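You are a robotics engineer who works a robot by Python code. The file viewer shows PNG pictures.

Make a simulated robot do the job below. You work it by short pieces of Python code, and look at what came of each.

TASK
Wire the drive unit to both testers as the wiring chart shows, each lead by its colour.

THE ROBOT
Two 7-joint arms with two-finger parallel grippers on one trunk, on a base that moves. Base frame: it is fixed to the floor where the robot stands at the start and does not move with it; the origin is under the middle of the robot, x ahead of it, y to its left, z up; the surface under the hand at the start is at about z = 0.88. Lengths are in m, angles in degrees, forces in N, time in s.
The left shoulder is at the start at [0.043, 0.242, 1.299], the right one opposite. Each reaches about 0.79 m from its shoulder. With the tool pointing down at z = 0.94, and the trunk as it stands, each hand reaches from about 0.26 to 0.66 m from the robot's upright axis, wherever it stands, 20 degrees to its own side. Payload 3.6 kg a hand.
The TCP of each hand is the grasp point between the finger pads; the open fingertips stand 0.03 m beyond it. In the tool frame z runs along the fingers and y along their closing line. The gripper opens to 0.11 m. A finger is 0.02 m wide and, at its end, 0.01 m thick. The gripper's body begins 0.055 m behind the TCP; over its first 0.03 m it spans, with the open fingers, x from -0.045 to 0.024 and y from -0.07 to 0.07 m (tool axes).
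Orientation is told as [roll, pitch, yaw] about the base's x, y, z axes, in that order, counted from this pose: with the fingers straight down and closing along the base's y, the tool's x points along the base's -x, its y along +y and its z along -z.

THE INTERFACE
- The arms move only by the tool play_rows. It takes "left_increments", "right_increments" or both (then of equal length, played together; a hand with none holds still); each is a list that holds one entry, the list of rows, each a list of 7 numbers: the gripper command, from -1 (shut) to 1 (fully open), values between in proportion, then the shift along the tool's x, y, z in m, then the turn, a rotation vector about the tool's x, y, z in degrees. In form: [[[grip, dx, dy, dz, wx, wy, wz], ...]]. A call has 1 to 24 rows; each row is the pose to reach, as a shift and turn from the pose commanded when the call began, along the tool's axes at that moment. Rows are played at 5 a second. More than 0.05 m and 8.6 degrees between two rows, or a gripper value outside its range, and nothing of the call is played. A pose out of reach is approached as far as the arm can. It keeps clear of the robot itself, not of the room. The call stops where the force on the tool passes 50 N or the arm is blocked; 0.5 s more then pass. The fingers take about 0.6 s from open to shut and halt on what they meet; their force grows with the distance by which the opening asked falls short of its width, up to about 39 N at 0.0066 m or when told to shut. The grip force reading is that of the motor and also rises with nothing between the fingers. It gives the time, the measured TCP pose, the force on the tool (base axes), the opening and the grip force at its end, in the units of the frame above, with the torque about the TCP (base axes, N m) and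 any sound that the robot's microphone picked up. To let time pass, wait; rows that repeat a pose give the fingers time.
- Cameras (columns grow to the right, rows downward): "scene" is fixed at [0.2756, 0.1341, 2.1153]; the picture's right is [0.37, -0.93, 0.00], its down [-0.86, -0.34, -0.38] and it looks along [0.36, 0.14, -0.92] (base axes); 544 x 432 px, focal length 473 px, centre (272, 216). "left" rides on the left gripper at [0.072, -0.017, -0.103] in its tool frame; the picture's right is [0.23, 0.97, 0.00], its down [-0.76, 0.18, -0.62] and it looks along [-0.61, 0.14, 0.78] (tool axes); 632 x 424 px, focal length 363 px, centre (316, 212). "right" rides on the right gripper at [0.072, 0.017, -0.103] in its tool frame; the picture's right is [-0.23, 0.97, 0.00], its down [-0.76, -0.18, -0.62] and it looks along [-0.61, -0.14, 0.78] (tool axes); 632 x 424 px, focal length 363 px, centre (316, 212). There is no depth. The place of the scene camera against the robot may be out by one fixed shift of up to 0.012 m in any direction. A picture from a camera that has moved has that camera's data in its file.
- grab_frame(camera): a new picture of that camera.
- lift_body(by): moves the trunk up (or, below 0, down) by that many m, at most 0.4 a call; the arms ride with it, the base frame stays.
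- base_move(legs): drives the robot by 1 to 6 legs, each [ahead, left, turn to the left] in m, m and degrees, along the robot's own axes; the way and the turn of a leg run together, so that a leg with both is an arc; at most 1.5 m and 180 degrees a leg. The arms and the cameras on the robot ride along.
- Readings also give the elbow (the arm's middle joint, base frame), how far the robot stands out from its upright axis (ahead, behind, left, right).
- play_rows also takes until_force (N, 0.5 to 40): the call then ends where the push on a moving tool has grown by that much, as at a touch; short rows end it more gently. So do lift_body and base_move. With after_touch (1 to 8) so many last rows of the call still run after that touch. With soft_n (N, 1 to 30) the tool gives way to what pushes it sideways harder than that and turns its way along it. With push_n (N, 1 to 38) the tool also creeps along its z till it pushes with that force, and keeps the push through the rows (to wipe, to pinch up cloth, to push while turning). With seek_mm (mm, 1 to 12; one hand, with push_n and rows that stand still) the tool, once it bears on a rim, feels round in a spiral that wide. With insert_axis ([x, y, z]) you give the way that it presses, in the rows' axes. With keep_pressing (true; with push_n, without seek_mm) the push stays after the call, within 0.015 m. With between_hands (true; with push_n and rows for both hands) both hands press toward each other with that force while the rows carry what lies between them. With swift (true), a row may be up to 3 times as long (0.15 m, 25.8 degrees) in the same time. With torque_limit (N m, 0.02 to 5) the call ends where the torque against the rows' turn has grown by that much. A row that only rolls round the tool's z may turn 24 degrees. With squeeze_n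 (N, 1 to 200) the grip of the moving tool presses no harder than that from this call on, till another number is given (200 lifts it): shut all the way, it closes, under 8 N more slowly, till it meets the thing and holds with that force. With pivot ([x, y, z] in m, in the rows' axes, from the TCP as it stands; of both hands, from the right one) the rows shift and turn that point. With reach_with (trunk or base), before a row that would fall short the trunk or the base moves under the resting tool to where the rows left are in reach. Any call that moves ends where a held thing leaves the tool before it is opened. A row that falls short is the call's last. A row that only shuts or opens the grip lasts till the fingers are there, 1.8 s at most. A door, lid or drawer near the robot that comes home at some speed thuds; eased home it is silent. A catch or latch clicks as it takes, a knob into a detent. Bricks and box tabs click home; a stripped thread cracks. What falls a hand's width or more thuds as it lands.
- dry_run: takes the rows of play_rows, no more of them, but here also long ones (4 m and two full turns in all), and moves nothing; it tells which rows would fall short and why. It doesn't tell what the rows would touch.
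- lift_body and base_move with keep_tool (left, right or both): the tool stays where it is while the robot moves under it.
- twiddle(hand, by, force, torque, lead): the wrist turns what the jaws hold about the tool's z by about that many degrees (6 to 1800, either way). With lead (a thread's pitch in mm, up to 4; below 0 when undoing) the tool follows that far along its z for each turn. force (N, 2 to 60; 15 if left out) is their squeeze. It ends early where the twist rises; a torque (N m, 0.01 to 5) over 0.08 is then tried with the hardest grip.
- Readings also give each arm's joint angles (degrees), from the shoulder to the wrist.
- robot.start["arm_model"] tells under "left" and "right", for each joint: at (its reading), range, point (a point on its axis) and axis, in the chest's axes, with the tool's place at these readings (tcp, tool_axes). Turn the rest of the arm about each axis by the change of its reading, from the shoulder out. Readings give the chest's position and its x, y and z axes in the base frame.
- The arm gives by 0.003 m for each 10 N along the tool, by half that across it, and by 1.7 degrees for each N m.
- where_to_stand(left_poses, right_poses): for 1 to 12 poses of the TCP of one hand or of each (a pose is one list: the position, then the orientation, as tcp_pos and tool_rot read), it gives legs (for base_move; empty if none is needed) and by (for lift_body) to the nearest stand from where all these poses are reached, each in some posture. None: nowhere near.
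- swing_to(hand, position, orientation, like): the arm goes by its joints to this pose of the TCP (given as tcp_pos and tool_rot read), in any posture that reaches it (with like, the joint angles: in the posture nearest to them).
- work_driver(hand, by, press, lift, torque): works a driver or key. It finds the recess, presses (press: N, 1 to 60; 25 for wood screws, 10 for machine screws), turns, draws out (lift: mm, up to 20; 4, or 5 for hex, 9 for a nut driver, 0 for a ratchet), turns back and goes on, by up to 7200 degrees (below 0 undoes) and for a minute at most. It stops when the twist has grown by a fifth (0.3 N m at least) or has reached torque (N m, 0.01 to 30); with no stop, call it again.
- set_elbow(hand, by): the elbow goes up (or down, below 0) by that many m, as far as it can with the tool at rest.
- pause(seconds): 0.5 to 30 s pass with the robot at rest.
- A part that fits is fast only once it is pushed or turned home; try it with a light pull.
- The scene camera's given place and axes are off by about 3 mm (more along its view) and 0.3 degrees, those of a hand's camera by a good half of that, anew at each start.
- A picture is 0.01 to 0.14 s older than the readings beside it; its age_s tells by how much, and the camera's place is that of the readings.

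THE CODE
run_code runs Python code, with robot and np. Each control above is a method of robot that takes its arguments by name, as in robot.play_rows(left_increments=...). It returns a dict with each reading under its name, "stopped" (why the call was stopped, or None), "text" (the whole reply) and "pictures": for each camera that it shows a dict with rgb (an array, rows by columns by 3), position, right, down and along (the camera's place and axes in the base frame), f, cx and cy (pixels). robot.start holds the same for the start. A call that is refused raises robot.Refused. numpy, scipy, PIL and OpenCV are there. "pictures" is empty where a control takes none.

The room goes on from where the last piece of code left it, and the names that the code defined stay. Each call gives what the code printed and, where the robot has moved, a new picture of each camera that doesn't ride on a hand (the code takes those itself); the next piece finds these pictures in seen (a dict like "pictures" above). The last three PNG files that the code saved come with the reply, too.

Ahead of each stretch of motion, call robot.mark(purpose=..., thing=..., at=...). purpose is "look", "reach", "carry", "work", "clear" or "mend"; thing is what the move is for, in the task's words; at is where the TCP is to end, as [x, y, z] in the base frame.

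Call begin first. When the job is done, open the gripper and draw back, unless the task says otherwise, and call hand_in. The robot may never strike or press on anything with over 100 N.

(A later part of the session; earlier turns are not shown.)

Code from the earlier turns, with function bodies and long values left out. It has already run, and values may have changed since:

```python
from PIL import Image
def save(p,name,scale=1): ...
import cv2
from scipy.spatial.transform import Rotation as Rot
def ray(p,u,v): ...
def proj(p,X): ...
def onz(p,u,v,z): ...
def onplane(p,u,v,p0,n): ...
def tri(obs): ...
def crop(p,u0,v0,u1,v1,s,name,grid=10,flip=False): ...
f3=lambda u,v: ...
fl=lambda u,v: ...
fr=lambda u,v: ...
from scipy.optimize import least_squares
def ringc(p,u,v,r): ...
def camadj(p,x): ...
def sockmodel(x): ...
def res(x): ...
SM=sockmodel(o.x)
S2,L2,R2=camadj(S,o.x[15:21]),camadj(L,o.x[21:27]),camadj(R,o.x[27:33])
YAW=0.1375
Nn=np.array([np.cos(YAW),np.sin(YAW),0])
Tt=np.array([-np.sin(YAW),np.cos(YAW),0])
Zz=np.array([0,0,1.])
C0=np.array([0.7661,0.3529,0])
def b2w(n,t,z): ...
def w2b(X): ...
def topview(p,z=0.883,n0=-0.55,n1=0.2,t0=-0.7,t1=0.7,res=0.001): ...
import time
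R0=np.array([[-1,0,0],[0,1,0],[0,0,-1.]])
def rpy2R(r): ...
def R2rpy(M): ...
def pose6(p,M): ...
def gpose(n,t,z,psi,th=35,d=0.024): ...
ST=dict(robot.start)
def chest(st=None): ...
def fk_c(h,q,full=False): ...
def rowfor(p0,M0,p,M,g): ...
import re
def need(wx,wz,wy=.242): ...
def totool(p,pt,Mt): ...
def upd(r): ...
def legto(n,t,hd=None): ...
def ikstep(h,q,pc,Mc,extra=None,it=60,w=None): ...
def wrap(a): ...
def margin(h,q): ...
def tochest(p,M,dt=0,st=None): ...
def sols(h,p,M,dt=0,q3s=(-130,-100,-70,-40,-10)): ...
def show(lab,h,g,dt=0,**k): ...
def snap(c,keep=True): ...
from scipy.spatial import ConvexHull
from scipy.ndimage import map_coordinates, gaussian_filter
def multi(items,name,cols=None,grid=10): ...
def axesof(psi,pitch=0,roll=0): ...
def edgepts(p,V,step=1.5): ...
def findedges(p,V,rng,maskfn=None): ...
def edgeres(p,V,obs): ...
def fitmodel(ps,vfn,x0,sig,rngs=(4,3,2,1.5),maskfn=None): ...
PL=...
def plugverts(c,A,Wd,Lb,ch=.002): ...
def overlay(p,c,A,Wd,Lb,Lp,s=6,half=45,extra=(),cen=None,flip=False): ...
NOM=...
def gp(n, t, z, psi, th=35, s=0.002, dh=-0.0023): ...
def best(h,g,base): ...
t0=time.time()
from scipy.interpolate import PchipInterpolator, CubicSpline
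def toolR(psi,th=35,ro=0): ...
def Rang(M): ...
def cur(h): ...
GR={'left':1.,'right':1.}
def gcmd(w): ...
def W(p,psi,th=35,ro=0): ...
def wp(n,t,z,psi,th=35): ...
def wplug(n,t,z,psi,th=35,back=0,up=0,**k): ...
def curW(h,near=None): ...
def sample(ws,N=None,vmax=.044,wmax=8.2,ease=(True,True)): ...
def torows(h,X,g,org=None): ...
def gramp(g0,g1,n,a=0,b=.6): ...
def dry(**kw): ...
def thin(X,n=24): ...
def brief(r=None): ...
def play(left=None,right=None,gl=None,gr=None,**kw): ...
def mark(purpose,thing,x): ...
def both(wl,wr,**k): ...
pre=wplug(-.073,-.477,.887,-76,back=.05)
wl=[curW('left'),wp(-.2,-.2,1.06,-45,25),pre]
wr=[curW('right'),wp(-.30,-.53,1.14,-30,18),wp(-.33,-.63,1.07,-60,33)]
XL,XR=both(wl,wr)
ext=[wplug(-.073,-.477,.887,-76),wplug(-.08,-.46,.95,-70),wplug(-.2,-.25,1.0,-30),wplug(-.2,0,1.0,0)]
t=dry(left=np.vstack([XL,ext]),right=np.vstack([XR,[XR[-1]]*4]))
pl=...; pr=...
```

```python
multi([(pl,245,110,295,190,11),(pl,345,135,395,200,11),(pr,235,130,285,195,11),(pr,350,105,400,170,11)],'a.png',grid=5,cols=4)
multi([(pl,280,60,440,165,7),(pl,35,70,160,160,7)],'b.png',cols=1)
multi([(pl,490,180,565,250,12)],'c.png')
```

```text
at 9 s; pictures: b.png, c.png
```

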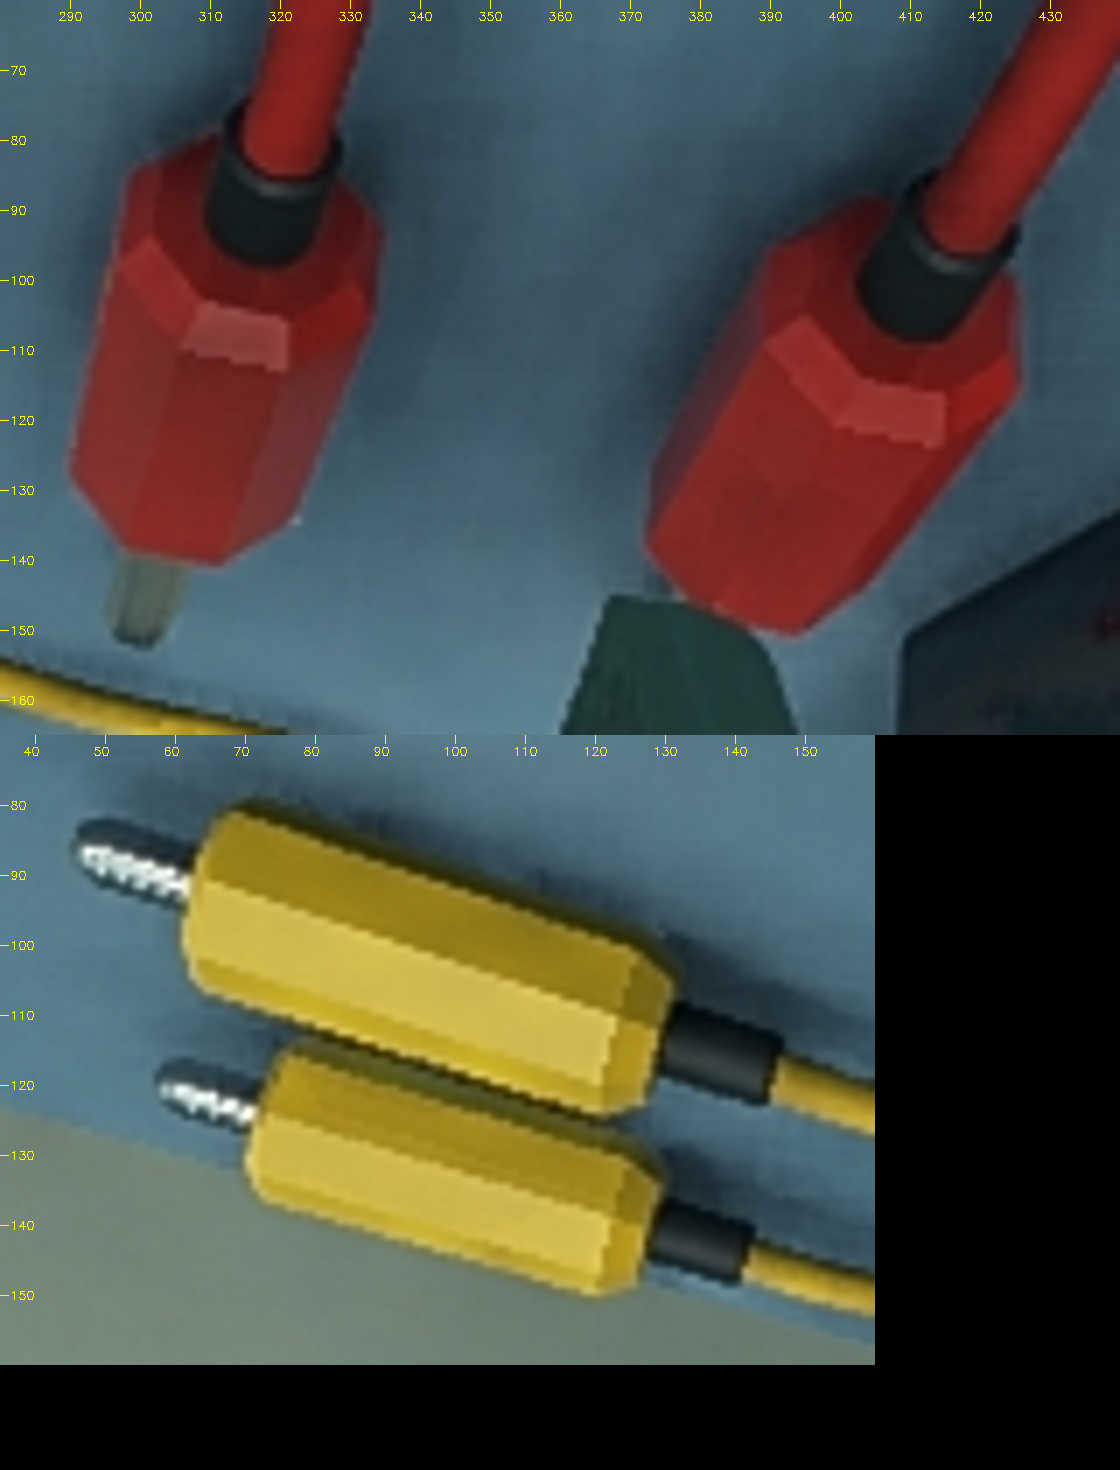

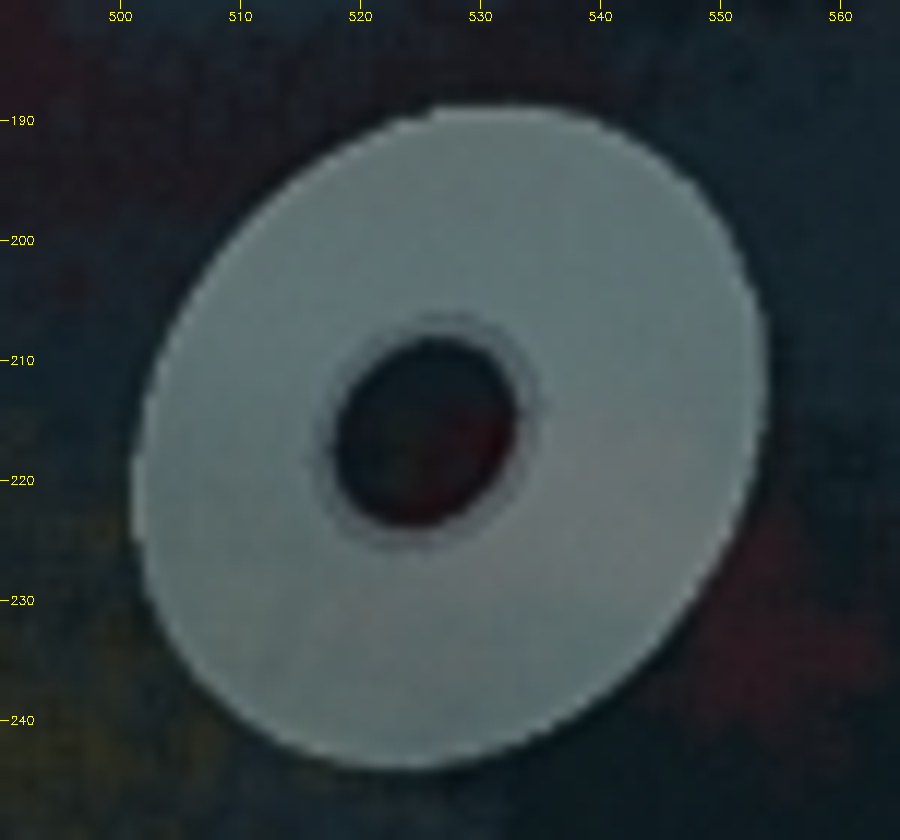

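View /workdir/runs/start0/a.png

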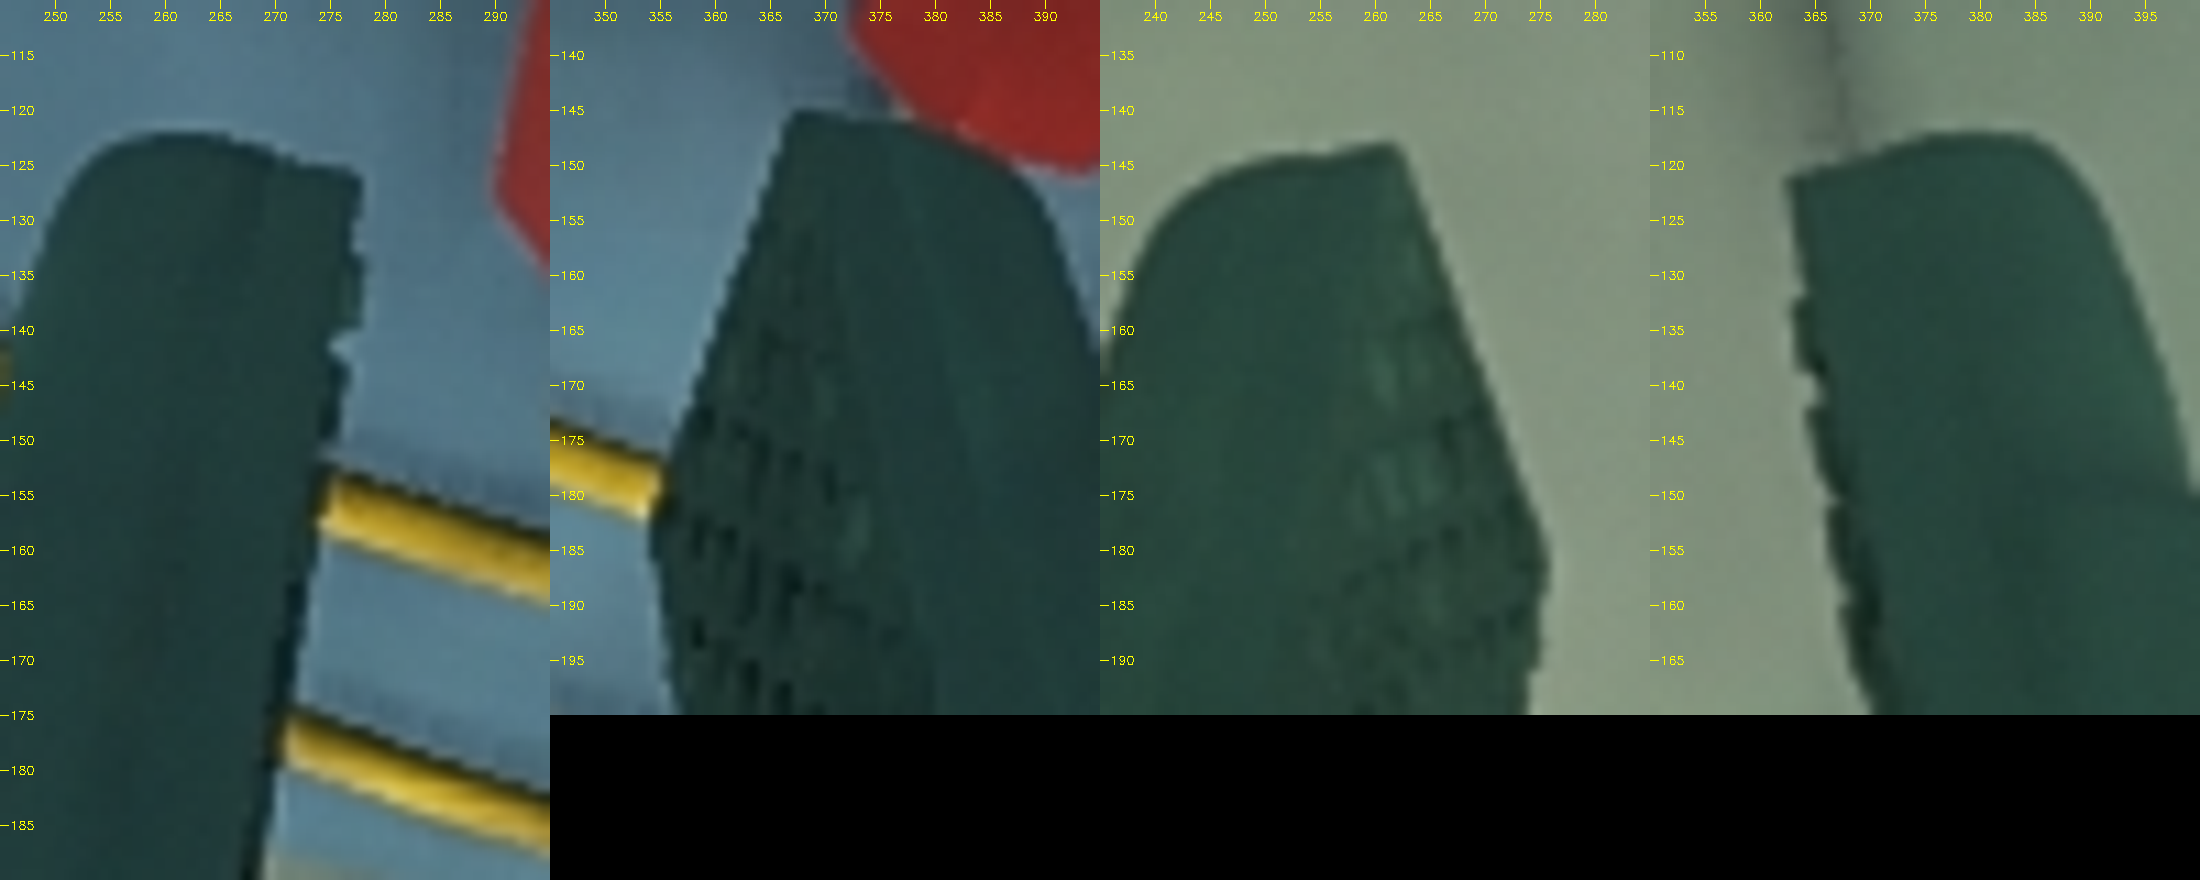

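```python
for c,s in (('left',1),('right',-1)):
    d=NOM[c];d['right']=np.array([s*.2274,.9738,0]);d['along']=np.array([-.6068,s*.1416,.7822])
    d['along']/=np.linalg.norm(d['along']);d['down']=np.cross(d['along'],d['right']);d['down']/=np.linalg.norm(d['down']);d['right']=np.cross(d['down'],d['along'])
FO={'left':[(.1101,-1,1,183.7,105.8),(.1101,-1,-1,183.7,149.3),(.1101,1,1,449.7,161.5),(.1101,1,-1,430.8,197.5),(.0359,-1,1,278.2,125.9),(.0359,1,1,366.7,144.8),(.0359,1,-1,353.8,183.3)],
'right':[(.1099,-1,1,183.8,159.7),(.1099,-1,-1,202.1,195.3),(.1099,1,1,453.1,101.1),(.1099,1,-1,453.1,145.3),(.04,-1,1,262,142.8),(.04,-1,-1,276.1,180.8),(.04,1,1,362,121)]}
def fres(x):
    r=[]
    for i,c in enumerate(('left','right')):
        q=camadj(NOM[c],x[6*i:6*i+6])
        for w,sy,sx,u,v in FO[c]: r+=list((proj(q,[sx*x[12],sy*(w/2+x[13]),x[14]])-[u,v])/.3)
        r+=list(x[6*i:6*i+3]/.0012)+list(x[6*i+3:6*i+6]/.17)
    return np.r_[r,(x[12]-.0095)/.001,x[13]/.0005,(x[14]-.03)/.0005]
o=least_squares(fres,np.r_[np.zeros(12),.0095,0,.03],x_scale=[1e-3]*3+[.2]*3+[1e-3]*3+[.2]*3+[1e-3]*3)
print(o.x[:12].reshape(2,6),o.x[12:],np.round(o.fun,1));print(np.sqrt(np.diag(np.linalg.inv(o.jac.T@o.jac))))
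MT={c:camadj(NOM[c],o.x[6*i:6*i+6]) for i,c in enumerate(('left','right'))}
def fusedp(p):
    c=p['cam'];return .5*(p['tp']+p['position']-p['tM']@NOM[c]['position'])
def wcam(p,fused=True):
    c=p['cam'];q=dict(p);m=MT[c];tp=fusedp(p) if fused else p['tp']
    q['position']=tp+p['tM']@m['position']
    for k in('right','down','along'):q[k]=p['tM']@m[k]
    q['tcp']=tp;return q
def tcam(p):
    q=dict(p);q.update({k:v for k,v in MT[p['cam']].items()});return q
q=wcam(pl);print(w2b(q['tcp']),w2b(pl['tp']))
ims=[]
for k in ['red1','red2','yellow1','yellow2']:
    n,t,ps=PL[k]
    vfn=lambda x:plugverts(b2w(x[0],x[1],x[5]),axesof(x[2]),x[3],x[4],x[6])
    x,e,nn=fitmodel([q],vfn,[n,t,ps,.017,.032,.887,.002],[.002,.002,2,.001,.001,.003,.0005],rngs=(6,4,3,2,1.5))
    print(k,x,e,nn)
    ims.append(overlay(q,b2w(x[0],x[1],x[5]),axesof(x[2]),x[3],x[4],.030 if k[:3]=='red' else .01,6,55))
multi(ims,'a.png',2)
for k,uv in [('J',(525.5,216)),('K',(441,234.5))]: print(k,w2b(onplane(q,*uv,C0,Nn)),w2b(SM[k]))
print('panel foot',w2b(onplane(q,409.3,150.3,C0,Nn)),w2b(onplane(q,630,22,C0,Nn)))
```

```text
[[ 0.0026 -0.001  -0.0019  0.0662  0.1584  0.2036]
 [ 0.0011 -0.0001 -0.0005 -0.0369 -0.002   0.0711]] [0.0096 0.0006 0.0304] [-0.5  0.5 -0.9  0.  -0.4  2.   0.3  0.2  1.   0.3  0.9 -0.5 -0.5 -2.7  2.2 -0.8 -1.6  0.4  0.9  1.2 -1.2 -0.4  1.4  0.8  0.1  0.1 -0.   0.6  0.4 -0.9 -0.2
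  0.2 -0.4 -0.3  0.9 -0.1 -0.4 -0.2 -0.   0.4  0.1  1.2  0.8]
[0.0004 0.0004 0.0005 0.123  0.1545 0.0791 0.0004 0.0004 0.0005 0.1233 0.1547 0.078  0.     0.0001 0.0004]
[-0.0841 -0.434   0.9482] [-0.0838 -0.4342  0.9487]
red1 [ -0.074   -0.4778 -75.9913   0.0122   0.0369   0.8865   0.0017] 0.3205508158258265 [80]
red2 [ -0.0298  -0.4597 -80.4819   0.0231   0.0249   0.8865   0.0023] 0.8947913387644758 [84]
yellow1 [ -0.178   -0.5443 176.2455   0.0133   0.0399   0.8872   0.0052] 0.11477730468294126 [112]
yellow2 [ -0.1827  -0.5892 176.909    0.0159   0.0335   0.8852   0.0021] 0.1174511695695325 [87]
J [-0.     -0.4166  0.9382] [-0.     -0.4135  0.9379]
K [ 0.     -0.4648  0.9378] [ 0.     -0.4598  0.9379]
panel foot [ 0.     -0.4962  0.8756] [ 0.     -0.3739  0.8754]
at 9 s; pictures: a.png
```

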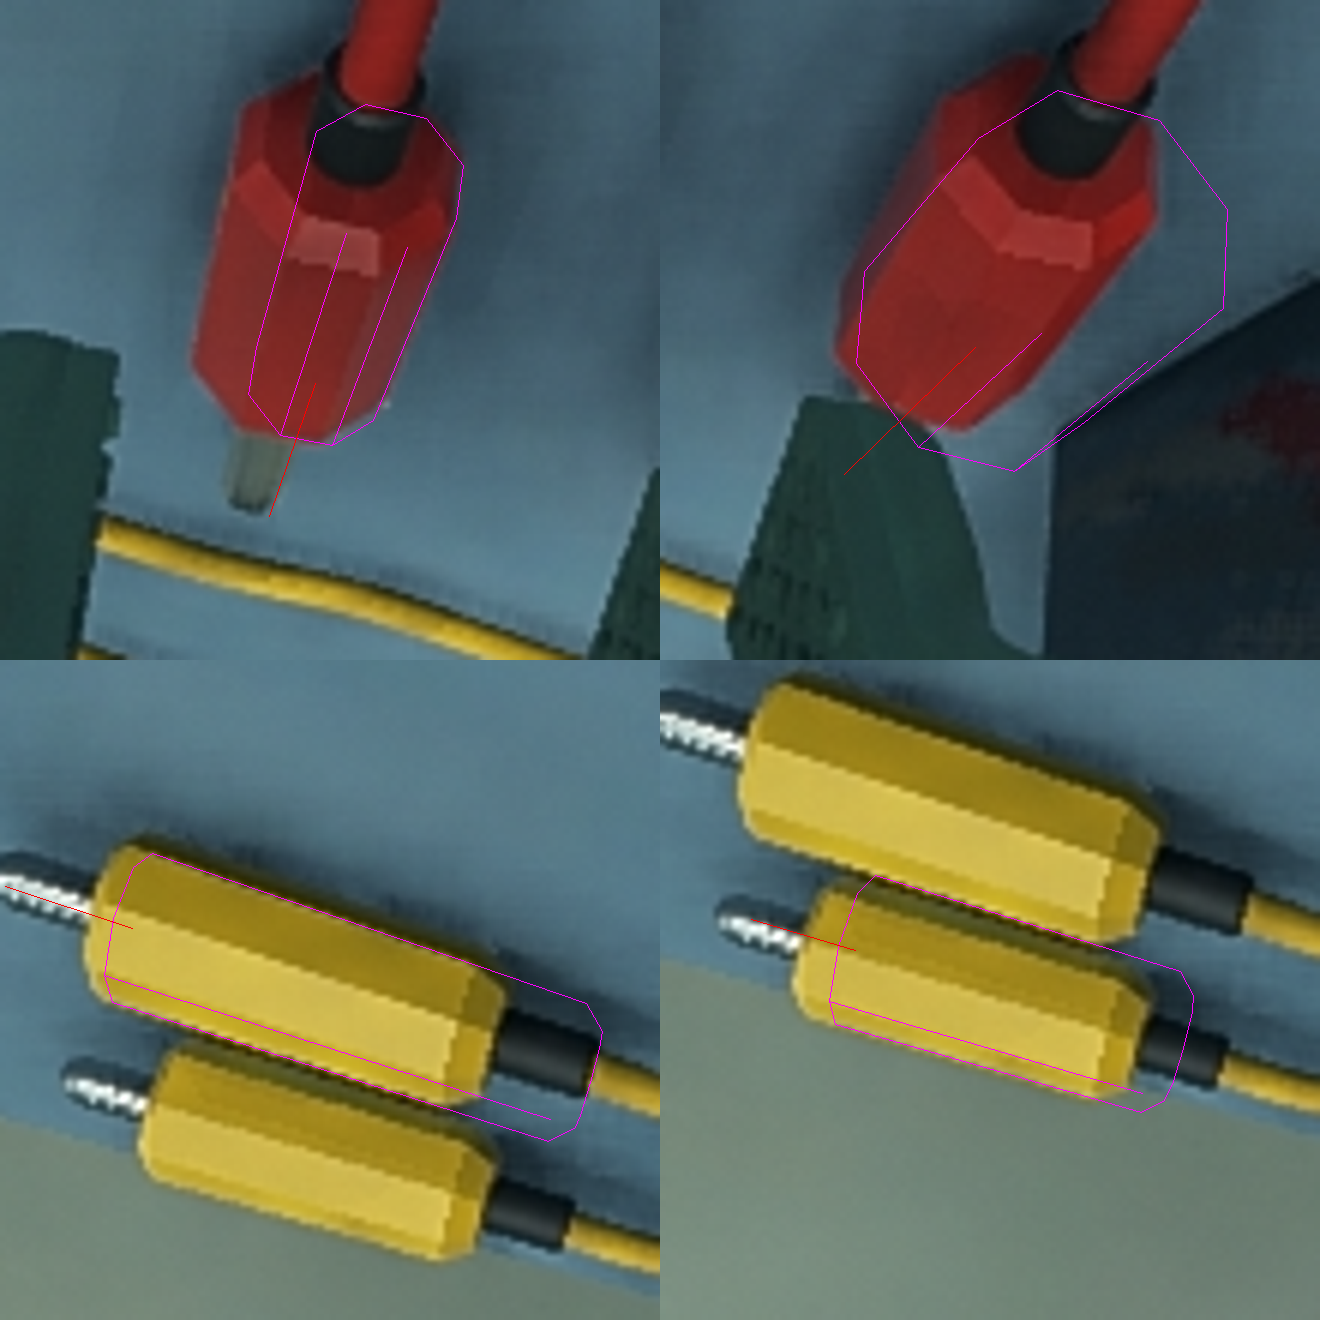

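```python
from scipy.optimize import differential_evolution, minimize
def gradimg(p,sig):
    key='_g%.1f'%sig
    if key not in p:
        a=np.log(p['rgb'].astype(float)+18);l=a.mean(2,keepdims=True)
        b=np.concatenate([l*1.0,(a-l)*2.0],2)
        p[key]=(gaussian_filter(b,(sig,sig,0),order=(0,1,0))*sig*2.5,gaussian_filter(b,(sig,sig,0),order=(1,0,0))*sig*2.5)
    return p[key]
AN=np.radians(np.arange(22.5,360,45));RING=np.c_[np.zeros(8),np.cos(AN),np.sin(AN)]/np.cos(np.radians(22.5))
def localverts(Wd,Lb,ch): return np.vstack([RING*Wd/2+[Lb/2,0,0],RING*Wd/2+[-Lb/2+ch,0,0],RING*(Wd/2-ch*.8)+[-Lb/2,0,0]])
FACES=[list(range(8)),list(range(16,24))]+[[i,(i+1)%8,8+(i+1)%8,8+i] for i in range(8)]+[[8+i,8+(i+1)%8,16+(i+1)%8,16+i] for i in range(8)]
EDG={}
for fi,f in enumerate(FACES):
    for a,b in zip(f,np.roll(f,-1)): EDG.setdefault((min(a,b),max(a,b)),[]).append(fi)
def inhull(uv,pts,m=0):
    e=ConvexHull(uv).equations;return (pts@e[:,:2].T+e[:,2]).max(1)<m
def cyl(x0,x1,r): return np.vstack([RING*r+[x0,0,0],RING*r+[x1,0,0]])
def fingerhulls(p):
    out=[]
    for s in(-1,1):
        w=p['w']/2
        V=np.array([[x,s*y,z] for x in(-.0102,.0102) for y,z in((w+.0003,.0305),(w+.009,.0305),(w+.0003,-.055),(w+.018,-.055),(w+.015,0))])
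        out.append(proj(MT[p['cam']],V))
    out.append(np.array([[0,290],[54,222],[582,303],[632,395],[632,424],[0,424]]) if p['cam']=='left' else np.array([[0,398],[50,304],[594,215],[632,265],[632,424],[0,424]]))
    return out
def samples(p,c,A,dims,Lp,maskf=True):
    Wd,Lb,ch=dims;Lv=localverts(*dims);cam=A.T@(p['position']-c);vis=[]
    for f in FACES:
        n=np.cross(Lv[f[1]]-Lv[f[0]],Lv[f[2]]-Lv[f[1]]);m=Lv[f].mean(0);n*=np.sign(n@m);vis.append(n@(cam-m)>0)
    pw=lambda V:proj(p,c+V@A.T);uv=pw(Lv);S_=[]
    for (a,b),(f,g) in EDG.items():
        if vis[f] or vis[g]:
            k=int(np.linalg.norm(uv[a]-uv[b])/1.5)+1
            for s in (np.arange(k)+.5)/k: S_.append((a,b,s,1. if vis[f]!=vis[g] else .6))
    S_=np.array(S_);a,b=S_[:,0].astype(int),S_[:,1].astype(int)
    pts=uv[a]+S_[:,2:3]*(uv[b]-uv[a]);ok=np.ones(len(pts),bool)
    if cam[0]<-Lb/2: ok&=~(inhull(pw(cyl(-Lb/2,-Lb/2-.014,.0037)),pts,1.5))
    else: ok&=~(inhull(pw(cyl(-Lb/2,-Lb/2-.008,.0037)),pts,0)&(S_[:,3]==1))
    if maskf and 'w' in p:
        for H in fingerhulls(p): ok&=~inhull(H,pts,1.)
    Hh,Ww=p['rgb'].shape[:2];ok&=(pts[:,0]>3)&(pts[:,0]<Ww-3)&(pts[:,1]>3)&(pts[:,1]<Hh-3)
    return a[ok],b[ok],S_[ok,2],S_[ok,3]
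def escore(p,V,smp,sig,cap=.3):
    a,b,s,w=smp;uv=proj(p,V);d=uv[b]-uv[a];pts=uv[a]+s[:,None]*d;d/=np.linalg.norm(d,axis=1,keepdims=True)+1e-9
    gx,gy=gradimg(p,sig);x=np.clip(pts[:,0]-.5,0,gx.shape[1]-1.001);y=np.clip(pts[:,1]-.5,0,gx.shape[0]-1.001)
    i=y.astype(int);j=x.astype(int);fy=(y-i)[:,None];fx=(x-j)[:,None]
    bl=lambda G:(G[i,j]*(1-fx)+G[i,j+1]*fx)*(1-fy)+(G[i+1,j]*(1-fx)+G[i+1,j+1]*fx)*fy
    g=np.linalg.norm(bl(gx)*d[:,1:2]-bl(gy)*d[:,0:1],axis=1)
    return (w*g/(g+cap)).sum()/w.sum()
def gfit(ps,model,x0,half,Lp=.03,prior=0.004,seed=0,maskf=True,de=True):
    # model(x)->(c,A,dims)
    x0=np.array(x0,float);half=np.array(half,float);x=x0.copy()
    def mk(x,sig):
        c,A,dims=model(x);sm=[samples(p,c,A,dims,Lp,maskf) for p in ps]
        def f(y):
            c,A,dims=model(x0+y*half);V=c+localverts(*dims)@A.T
            return -np.mean([escore(p,V,s,sig) for p,s in zip(ps,sm) if len(s[0])>5])+prior*(y**2).sum()
        return f
    y=np.zeros(len(x0))
    if de:
        y=differential_evolution(mk(x,1.3),[(-1,1)]*len(x0),popsize=14,maxiter=45,tol=1e-3,seed=seed,polish=False,x0=y,strategy='rand1bin' if de=='rand' else 'randtobest1bin').x
    for sig in (1.3,.9):
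        o=minimize(mk(x0+y*half,sig),y,method='Nelder-Mead',options=dict(xatol=2e-3,fatol=1e-5,maxfev=1500,initial_simplex=np.vstack([y,y+.12*np.eye(len(y))])));y=o.x
    return x0+y*half,-o.fun
def overlay(p,c,A,dims,Lp,s=6,half=45,extra=(),cen=None):
    Lv=localverts(*dims);uv=proj(p,c+Lv@A.T);m=proj(p,c+A[:,0]*Lp*.2) if cen is None else cen
    u0,v0=int(m[0]-half),int(m[1]-half)
    a=np.array(Image.fromarray(p['rgb']).crop((u0,v0,u0+2*half,v0+2*half)).resize((2*half*s,2*half*s),Image.BICUBIC))
    gain=np.clip(110/max(a.mean(),1),1,2);a=np.clip(a*gain,0,255).astype(np.uint8)
    f=lambda x:tuple(int(round(v)) for v in (x-[u0,v0])*s-.5)
    A_,B_,S_,_=samples(p,c,A,dims,Lp)
    for i,j,t in zip(A_,B_,S_): cv2.circle(a,f(uv[i]+t*(uv[j]-uv[i])),1,(255,0,255),-1)
    tip=c+A[:,0]*(dims[1]/2+Lp-.0025);rr=.0025*p['f']/((tip-p['position'])@p['along'])
    cv2.circle(a,f(proj(p,tip)),int(rr*s),(255,128,0),1)
    for X in extra: cv2.drawMarker(a,f(proj(p,X)),(0,255,0),cv2.MARKER_CROSS,14,1)
    return a
ims=[];t0=time.time()
for k in ['red1','red2','yellow1','yellow2']:
    n,t,ps=PL[k]
    model=lambda x:(b2w(x[0],x[1],x[2]),axesof(x[3]),(x[4],x[5],x[6]))
    x,e=gfit([q],model,[n-.002,t,.8865,ps,.017,.032,.0025],[.006,.006,.003,5,.002,.002,.001])
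    print(k,x,e,time.time()-t0)
    ims.append(overlay(q,*model(x),.030 if k[:3]=='red' else .01,6,55))
multi(ims,'a.png',2)
```

```text
red1 [ -0.0774  -0.4764   0.8861 -75.7899   0.0182   0.032    0.0027] 0.6774331180413136 1.2322189807891846
red2 [ -0.0359  -0.4585   0.8856 -72.8394   0.0184   0.0321   0.0027] 0.6402139953391789 2.2501888275146484
yellow1 [ -0.1833  -0.544    0.8861 177.0628   0.0149   0.0324   0.0026] 0.7181430267040213 3.1450021266937256
yellow2 [ -0.1861  -0.5884   0.8859 176.7206   0.017    0.032    0.0027] 0.660388733031266 3.967271327972412
at 9 s; pictures: a.png
```

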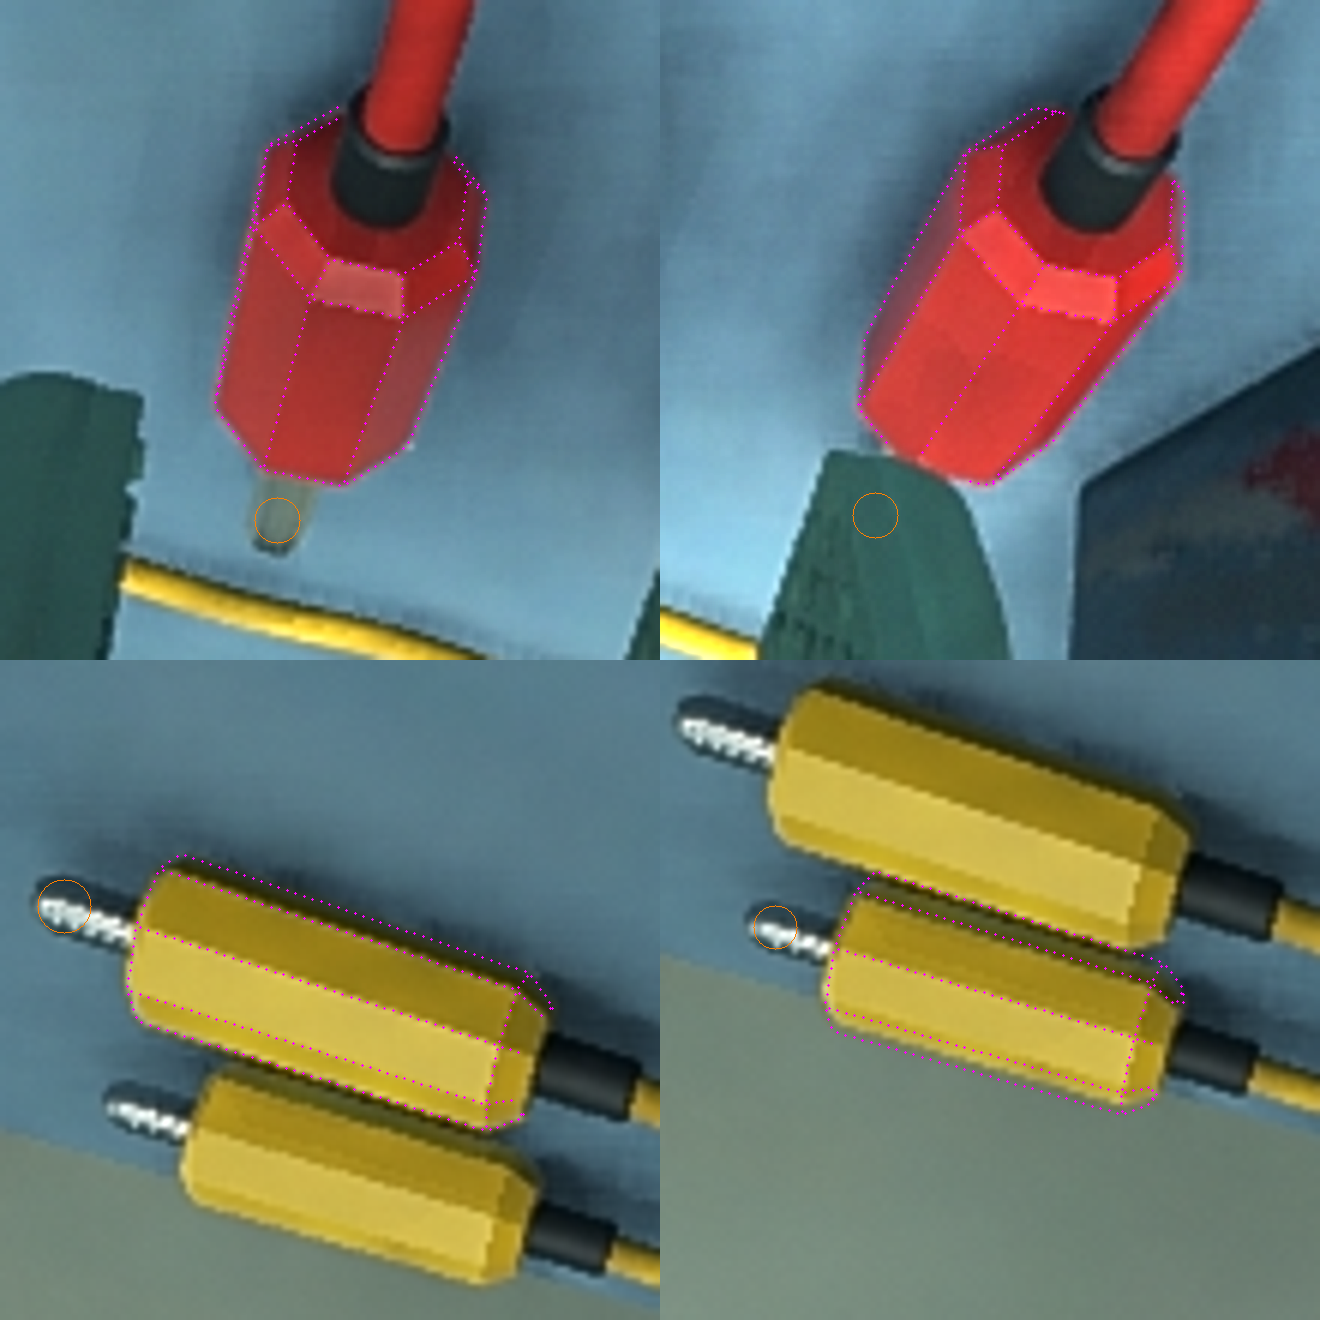

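```python
PD={'p':((.018,.032,.0027),.031),'s':((.015,.032,.0026),.0105)}
def shiftW(x,d): y=np.array(x,float);y[:3]+=d;return y
model=lambda x:(b2w(x[0],x[1],x[2]),axesof(x[3]),PD['p'][0])
x,e=gfit([q],model,[-.0774,-.4764,.8861,-75.8],[.003,.003,.003,3],de=False);print(x,e)
g=wplug(*x);dn=pl['tp']-q['tcp']   # reading noise of this rest
g=shiftW(g,dn);print(w2b(g[:3]))
X=np.vstack([sample([curW('left'),shiftW(g,Zz*.005)],vmax=.008,ease=(False,False)),[shiftW(g,Zz*z) for z in np.arange(.0035,-.0045,-.001)]])
print(len(X),dry(left=X))
mark('reach','red lead',g)
r=play(left=X,until_force=2.5);brief(r)
pl2=snap('left');print(w2b(fusedp(pl2)));save(pl2,'l.png',2)
```

```text
[ -0.0777  -0.4756   0.8867 -75.7607] 0.6792547067755328
[-0.0811 -0.4611  0.9095]
14 every row is in reach
STOPPED stopped in row 12 (left hand): the force on the tool changed by as much as was asked; the commanded pose now lies on the row's line, as far along as the tool got
  > left joints allow a turn about the tool's z of: [150.0, -200.0]
  > stopped in row 12 (left hand): the force on the tool changed by as much as was asked; the commanded pose now lies on the row's line, as far along as the tool got
left tcp [-0.0793 -0.46    0.9101] ang [-75.6  35.   -0.1] F [-0.3 -0.6  0.4] w 0.0359 gf 0.1 q [ 93 -10 -83  31 121 -70 -23] elb [-0.35 -0.19  1.09]
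right tcp [-0.3264 -0.6306  1.0697] ang [-60.1  32.8  -0.1] F [-0.3 -1.7  0. ] w 0.04 gf 0.0 q [ 151   47 -122  134 -126  121  -86] elb [-0.48 -0.8   1.29]
t 12.1 base [-0.7367 -0.349 ] 8.0 chest z 1.1315
[-0.0801 -0.4597  0.9103]
at 12 s; pictures: scene, l.png
```

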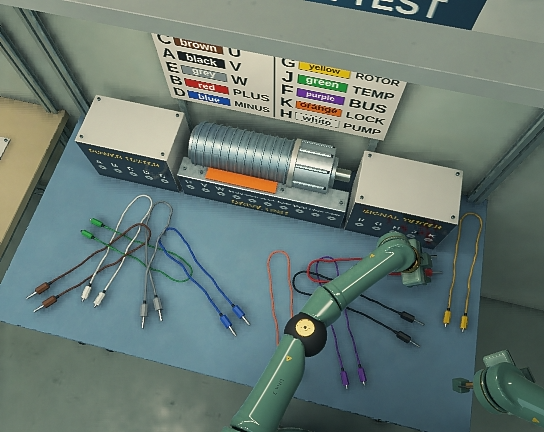

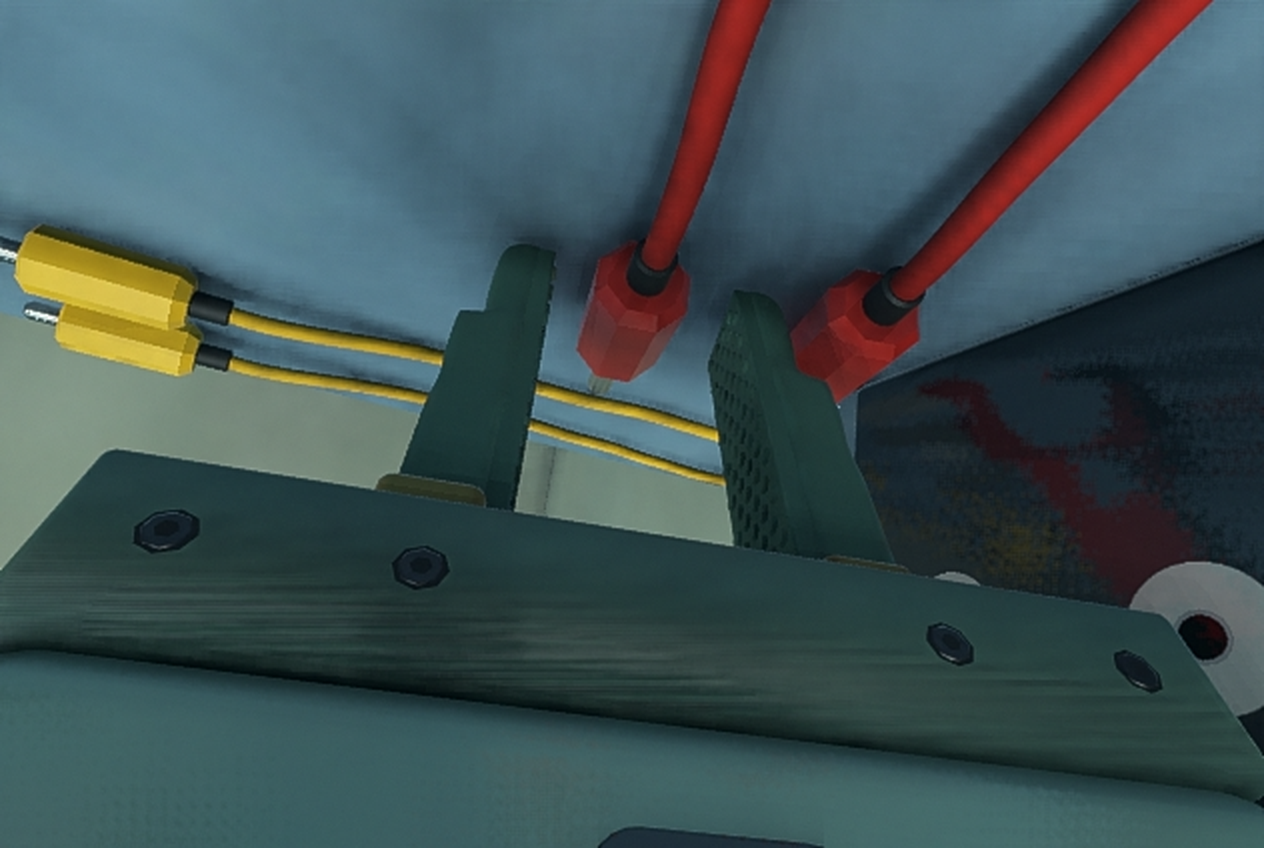

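```python
def inhand_model(kind,th=35):
    # x: s (plug centre ahead of tip centre along pin), y, h (above tip centre), yaw, pitch, roll ; tool frame
    Mh=(Rot.from_euler('y',-th,degrees=True).as_matrix()@R0).T   # level frame -> tool frame
    def m(x):
        A=Mh@Rot.from_euler('ZYX',[x[3],-x[4],x[5]],degrees=True).as_matrix()
        return np.array([0,0,.03])+Mh@np.array(x[:3]),A,PD[kind][0]
    return m
def inhand(p,kind,x0=None,half=(.005,.0015,.003,2,6,4),th=35,**k):
    x0=np.array([-.002,0,.0023,0,0,0]) if x0 is None else x0
    q=tcam(p);m=inhand_model(kind,th);x,e=gfit([q],m,x0,half,**k)
    return x,e,overlay(q,*m(x),PD[kind][1],6,55)
x,e,im=inhand(pl2,'p');print(x,e)
mark('reach','red lead',curW('left'))
x0=shiftW(curW('left'),Zz*.0003)
r=play(left=[x0],gl=[-1]);brief(r)
pl3=snap('left');x,e,im2=inhand(pl3,'p');print(x,e)
multi([im,im2],'a.png')
```

```text
[-0.0031 -0.0015  0.002  -0.0431 -0.5426  0.1263] 0.6214469774516684
  > left joints allow a turn about the tool's z of: [150.0, -200.0]
left tcp [-0.0788 -0.46    0.9098] ang [-75.6  35.2  -0.1] F [-0.3 -0.3  1. ] w 0.0169 gf 38.9 q [ 93 -10 -83  31 121 -70 -23] elb [-0.35 -0.19  1.09]
right tcp [-0.3264 -0.6305  1.0697] ang [-60.1  32.8  -0.1] F [-0.5 -0.1  0.6] w 0.04 gf 0.1 q [ 151   47 -122  134 -126  121  -86] elb [-0.48 -0.8   1.29]
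t 12.8 base [-0.7367 -0.349 ] 8.0 chest z 1.1316
[-0.0035 -0.0001  0.0025 -0.242  -0.716  -0.5345] 0.5538456915593197
at 13 s; pictures: scene, a.png
```

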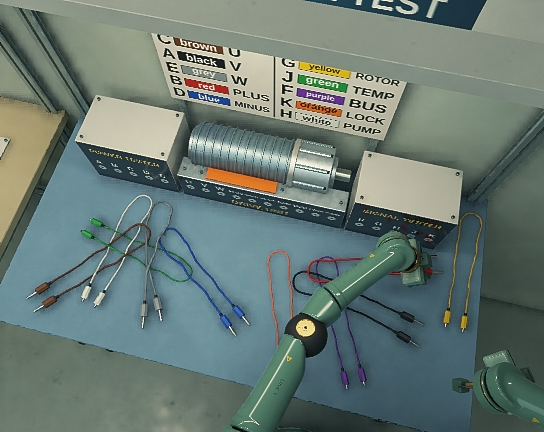

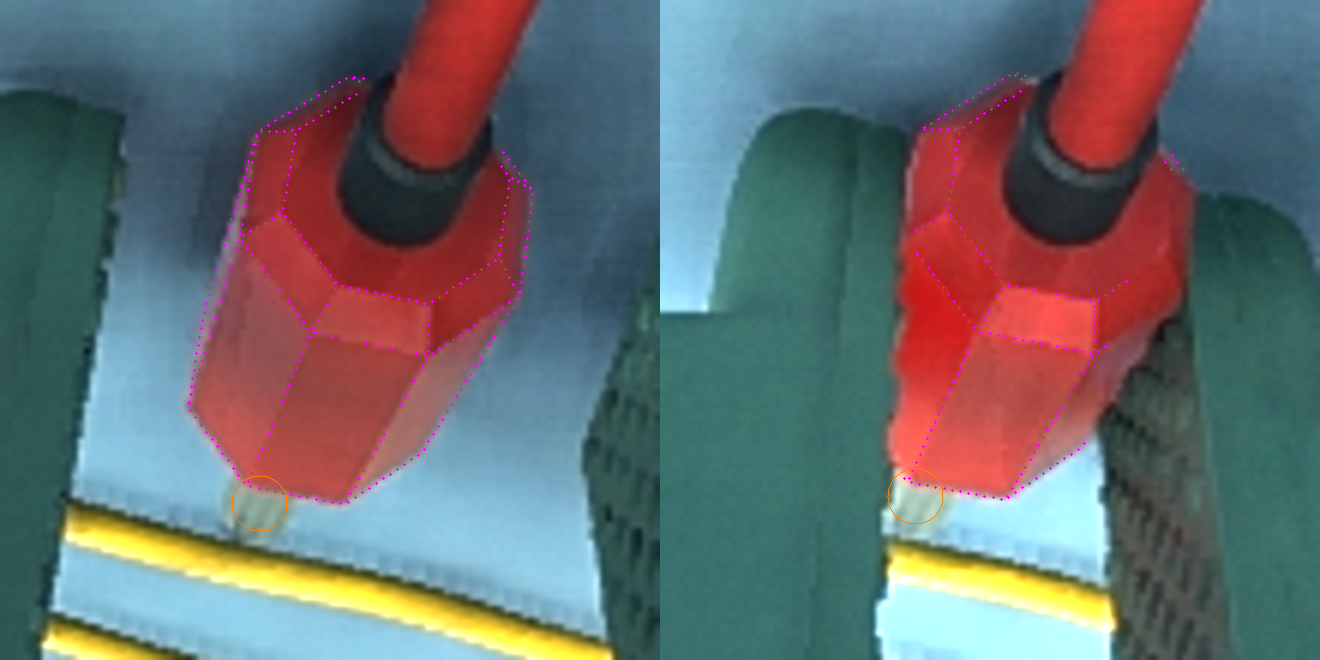

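```python
c0=curW('left')
wl=[c0,shiftW(c0,Zz*.04-Nn*.004+Tt*.008),wplug(-.12,-.36,.985,-55),wplug(-.17,-.04,.99,0)]
XL=sample(wl,vmax=.04);print(len(XL),dry(left=XL))
mark('carry','red lead',XL[-1])
r=play(left=XL);brief(r)
pl=snap('left');x,e,im=inhand(pl,'p');print(x,e)
def scene(name='s.png',box=(0,130,500,432),s=3):
    p=snap('scene',False);multi([(p,*box,s)],name,grid=0);return p
ps_=scene();save(pl,'l.png',2)
```

```text
14 every row is in reach
  > left joints allow a turn about the tool's z of: [250.0, -90.0]
left tcp [-0.1879 -0.0408  1.0164] ang [ 0.1 35.1  0.6] F [ 0.8 -0.4 -0.4] w 0.0169 gf 39.6 q [ 124   66 -108  119   93  -80   80] elb [-0.5   0.16  1.18]
right tcp [-0.3264 -0.6305  1.0697] ang [-60.1  32.8  -0.1] F [-0.4 -0.9 -0.6] w 0.04 gf 0.0 q [ 152   47 -122  134 -126  121  -86] elb [-0.48 -0.8   1.29]
t 16.1 base [-0.7367 -0.349 ] 8.0 chest z 1.129
[-0.0033  0.0001  0.0025 -0.0673 -0.3022  0.1054] 0.6092828737377556
at 16 s; pictures: scene, s.png, l.png
```

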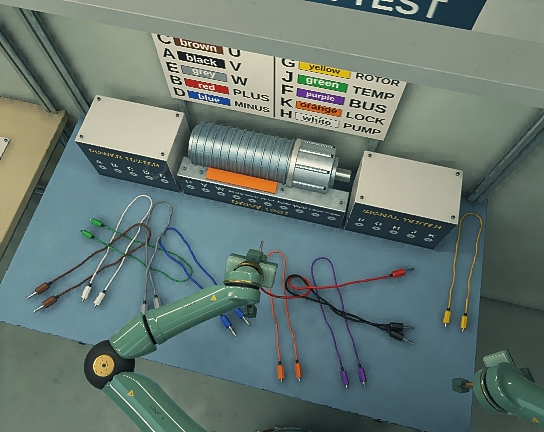

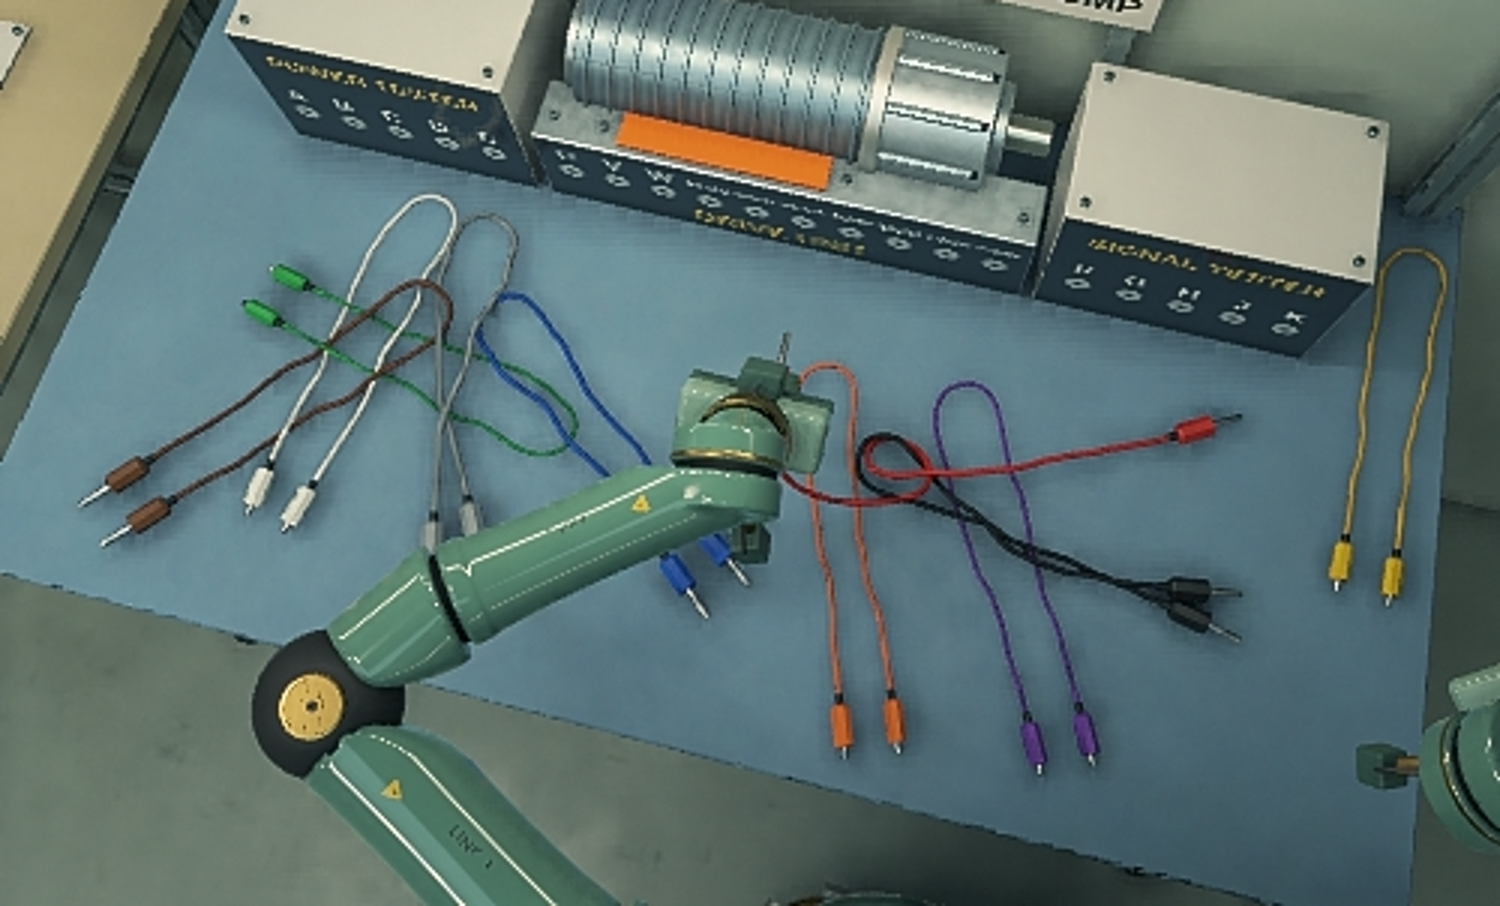

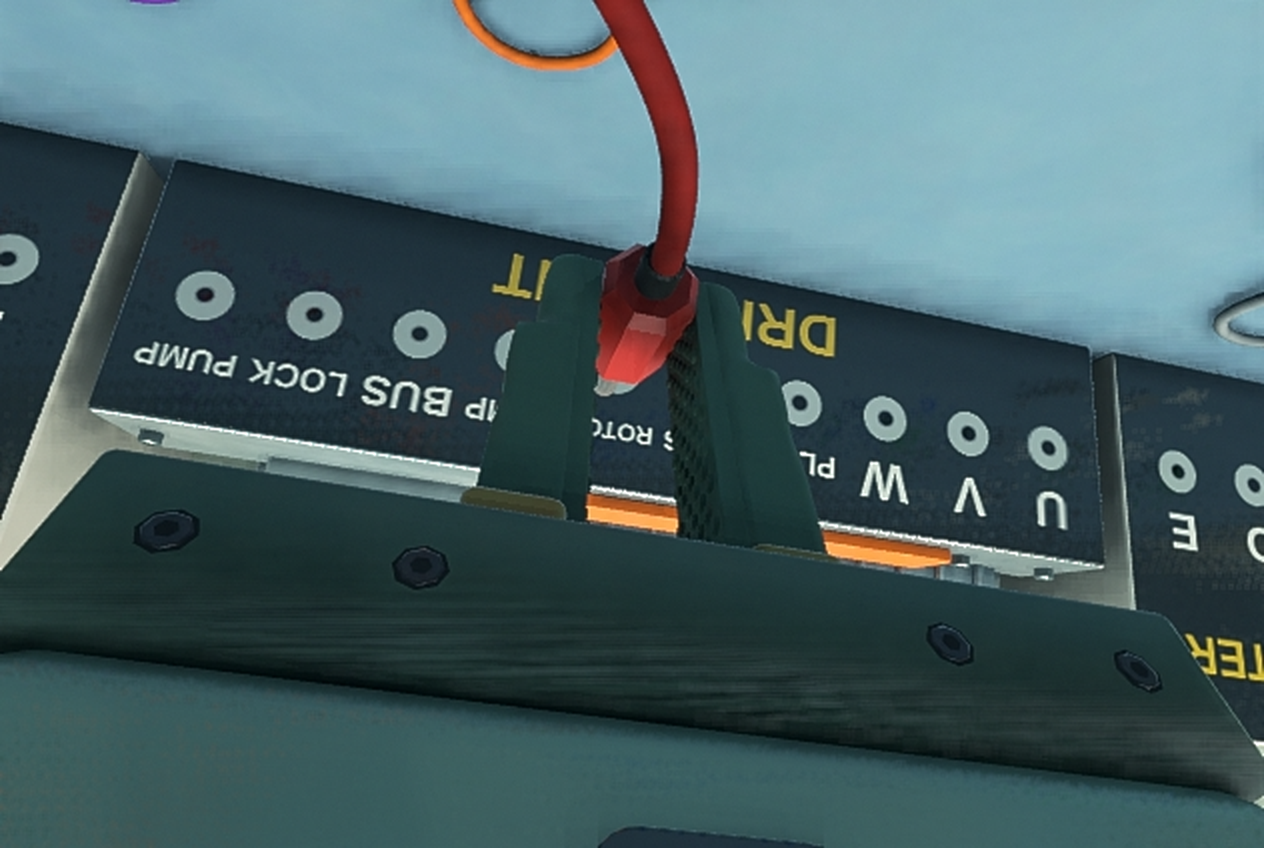

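```python
def avgscene(n=6):
    ps=[snap('scene',False) for _ in range(n)];p=dict(S2);p={k:v for k,v in p.items() if not k.startswith('_g')}
    p['rgb']=np.mean([a['rgb'] for a in ps],0).round().astype(np.uint8);p['cam']='scene';return p
ps_=avgscene()
multi([(ps_,250,250,350,320,14)],'a.png')
Image.fromarray(topview(ps_,n0=-.48,n1=.05,t0=-.65,t1=.1,res=.0005)).save('b.png')
```

```text
at 16 s; pictures: a.png, b.png
```

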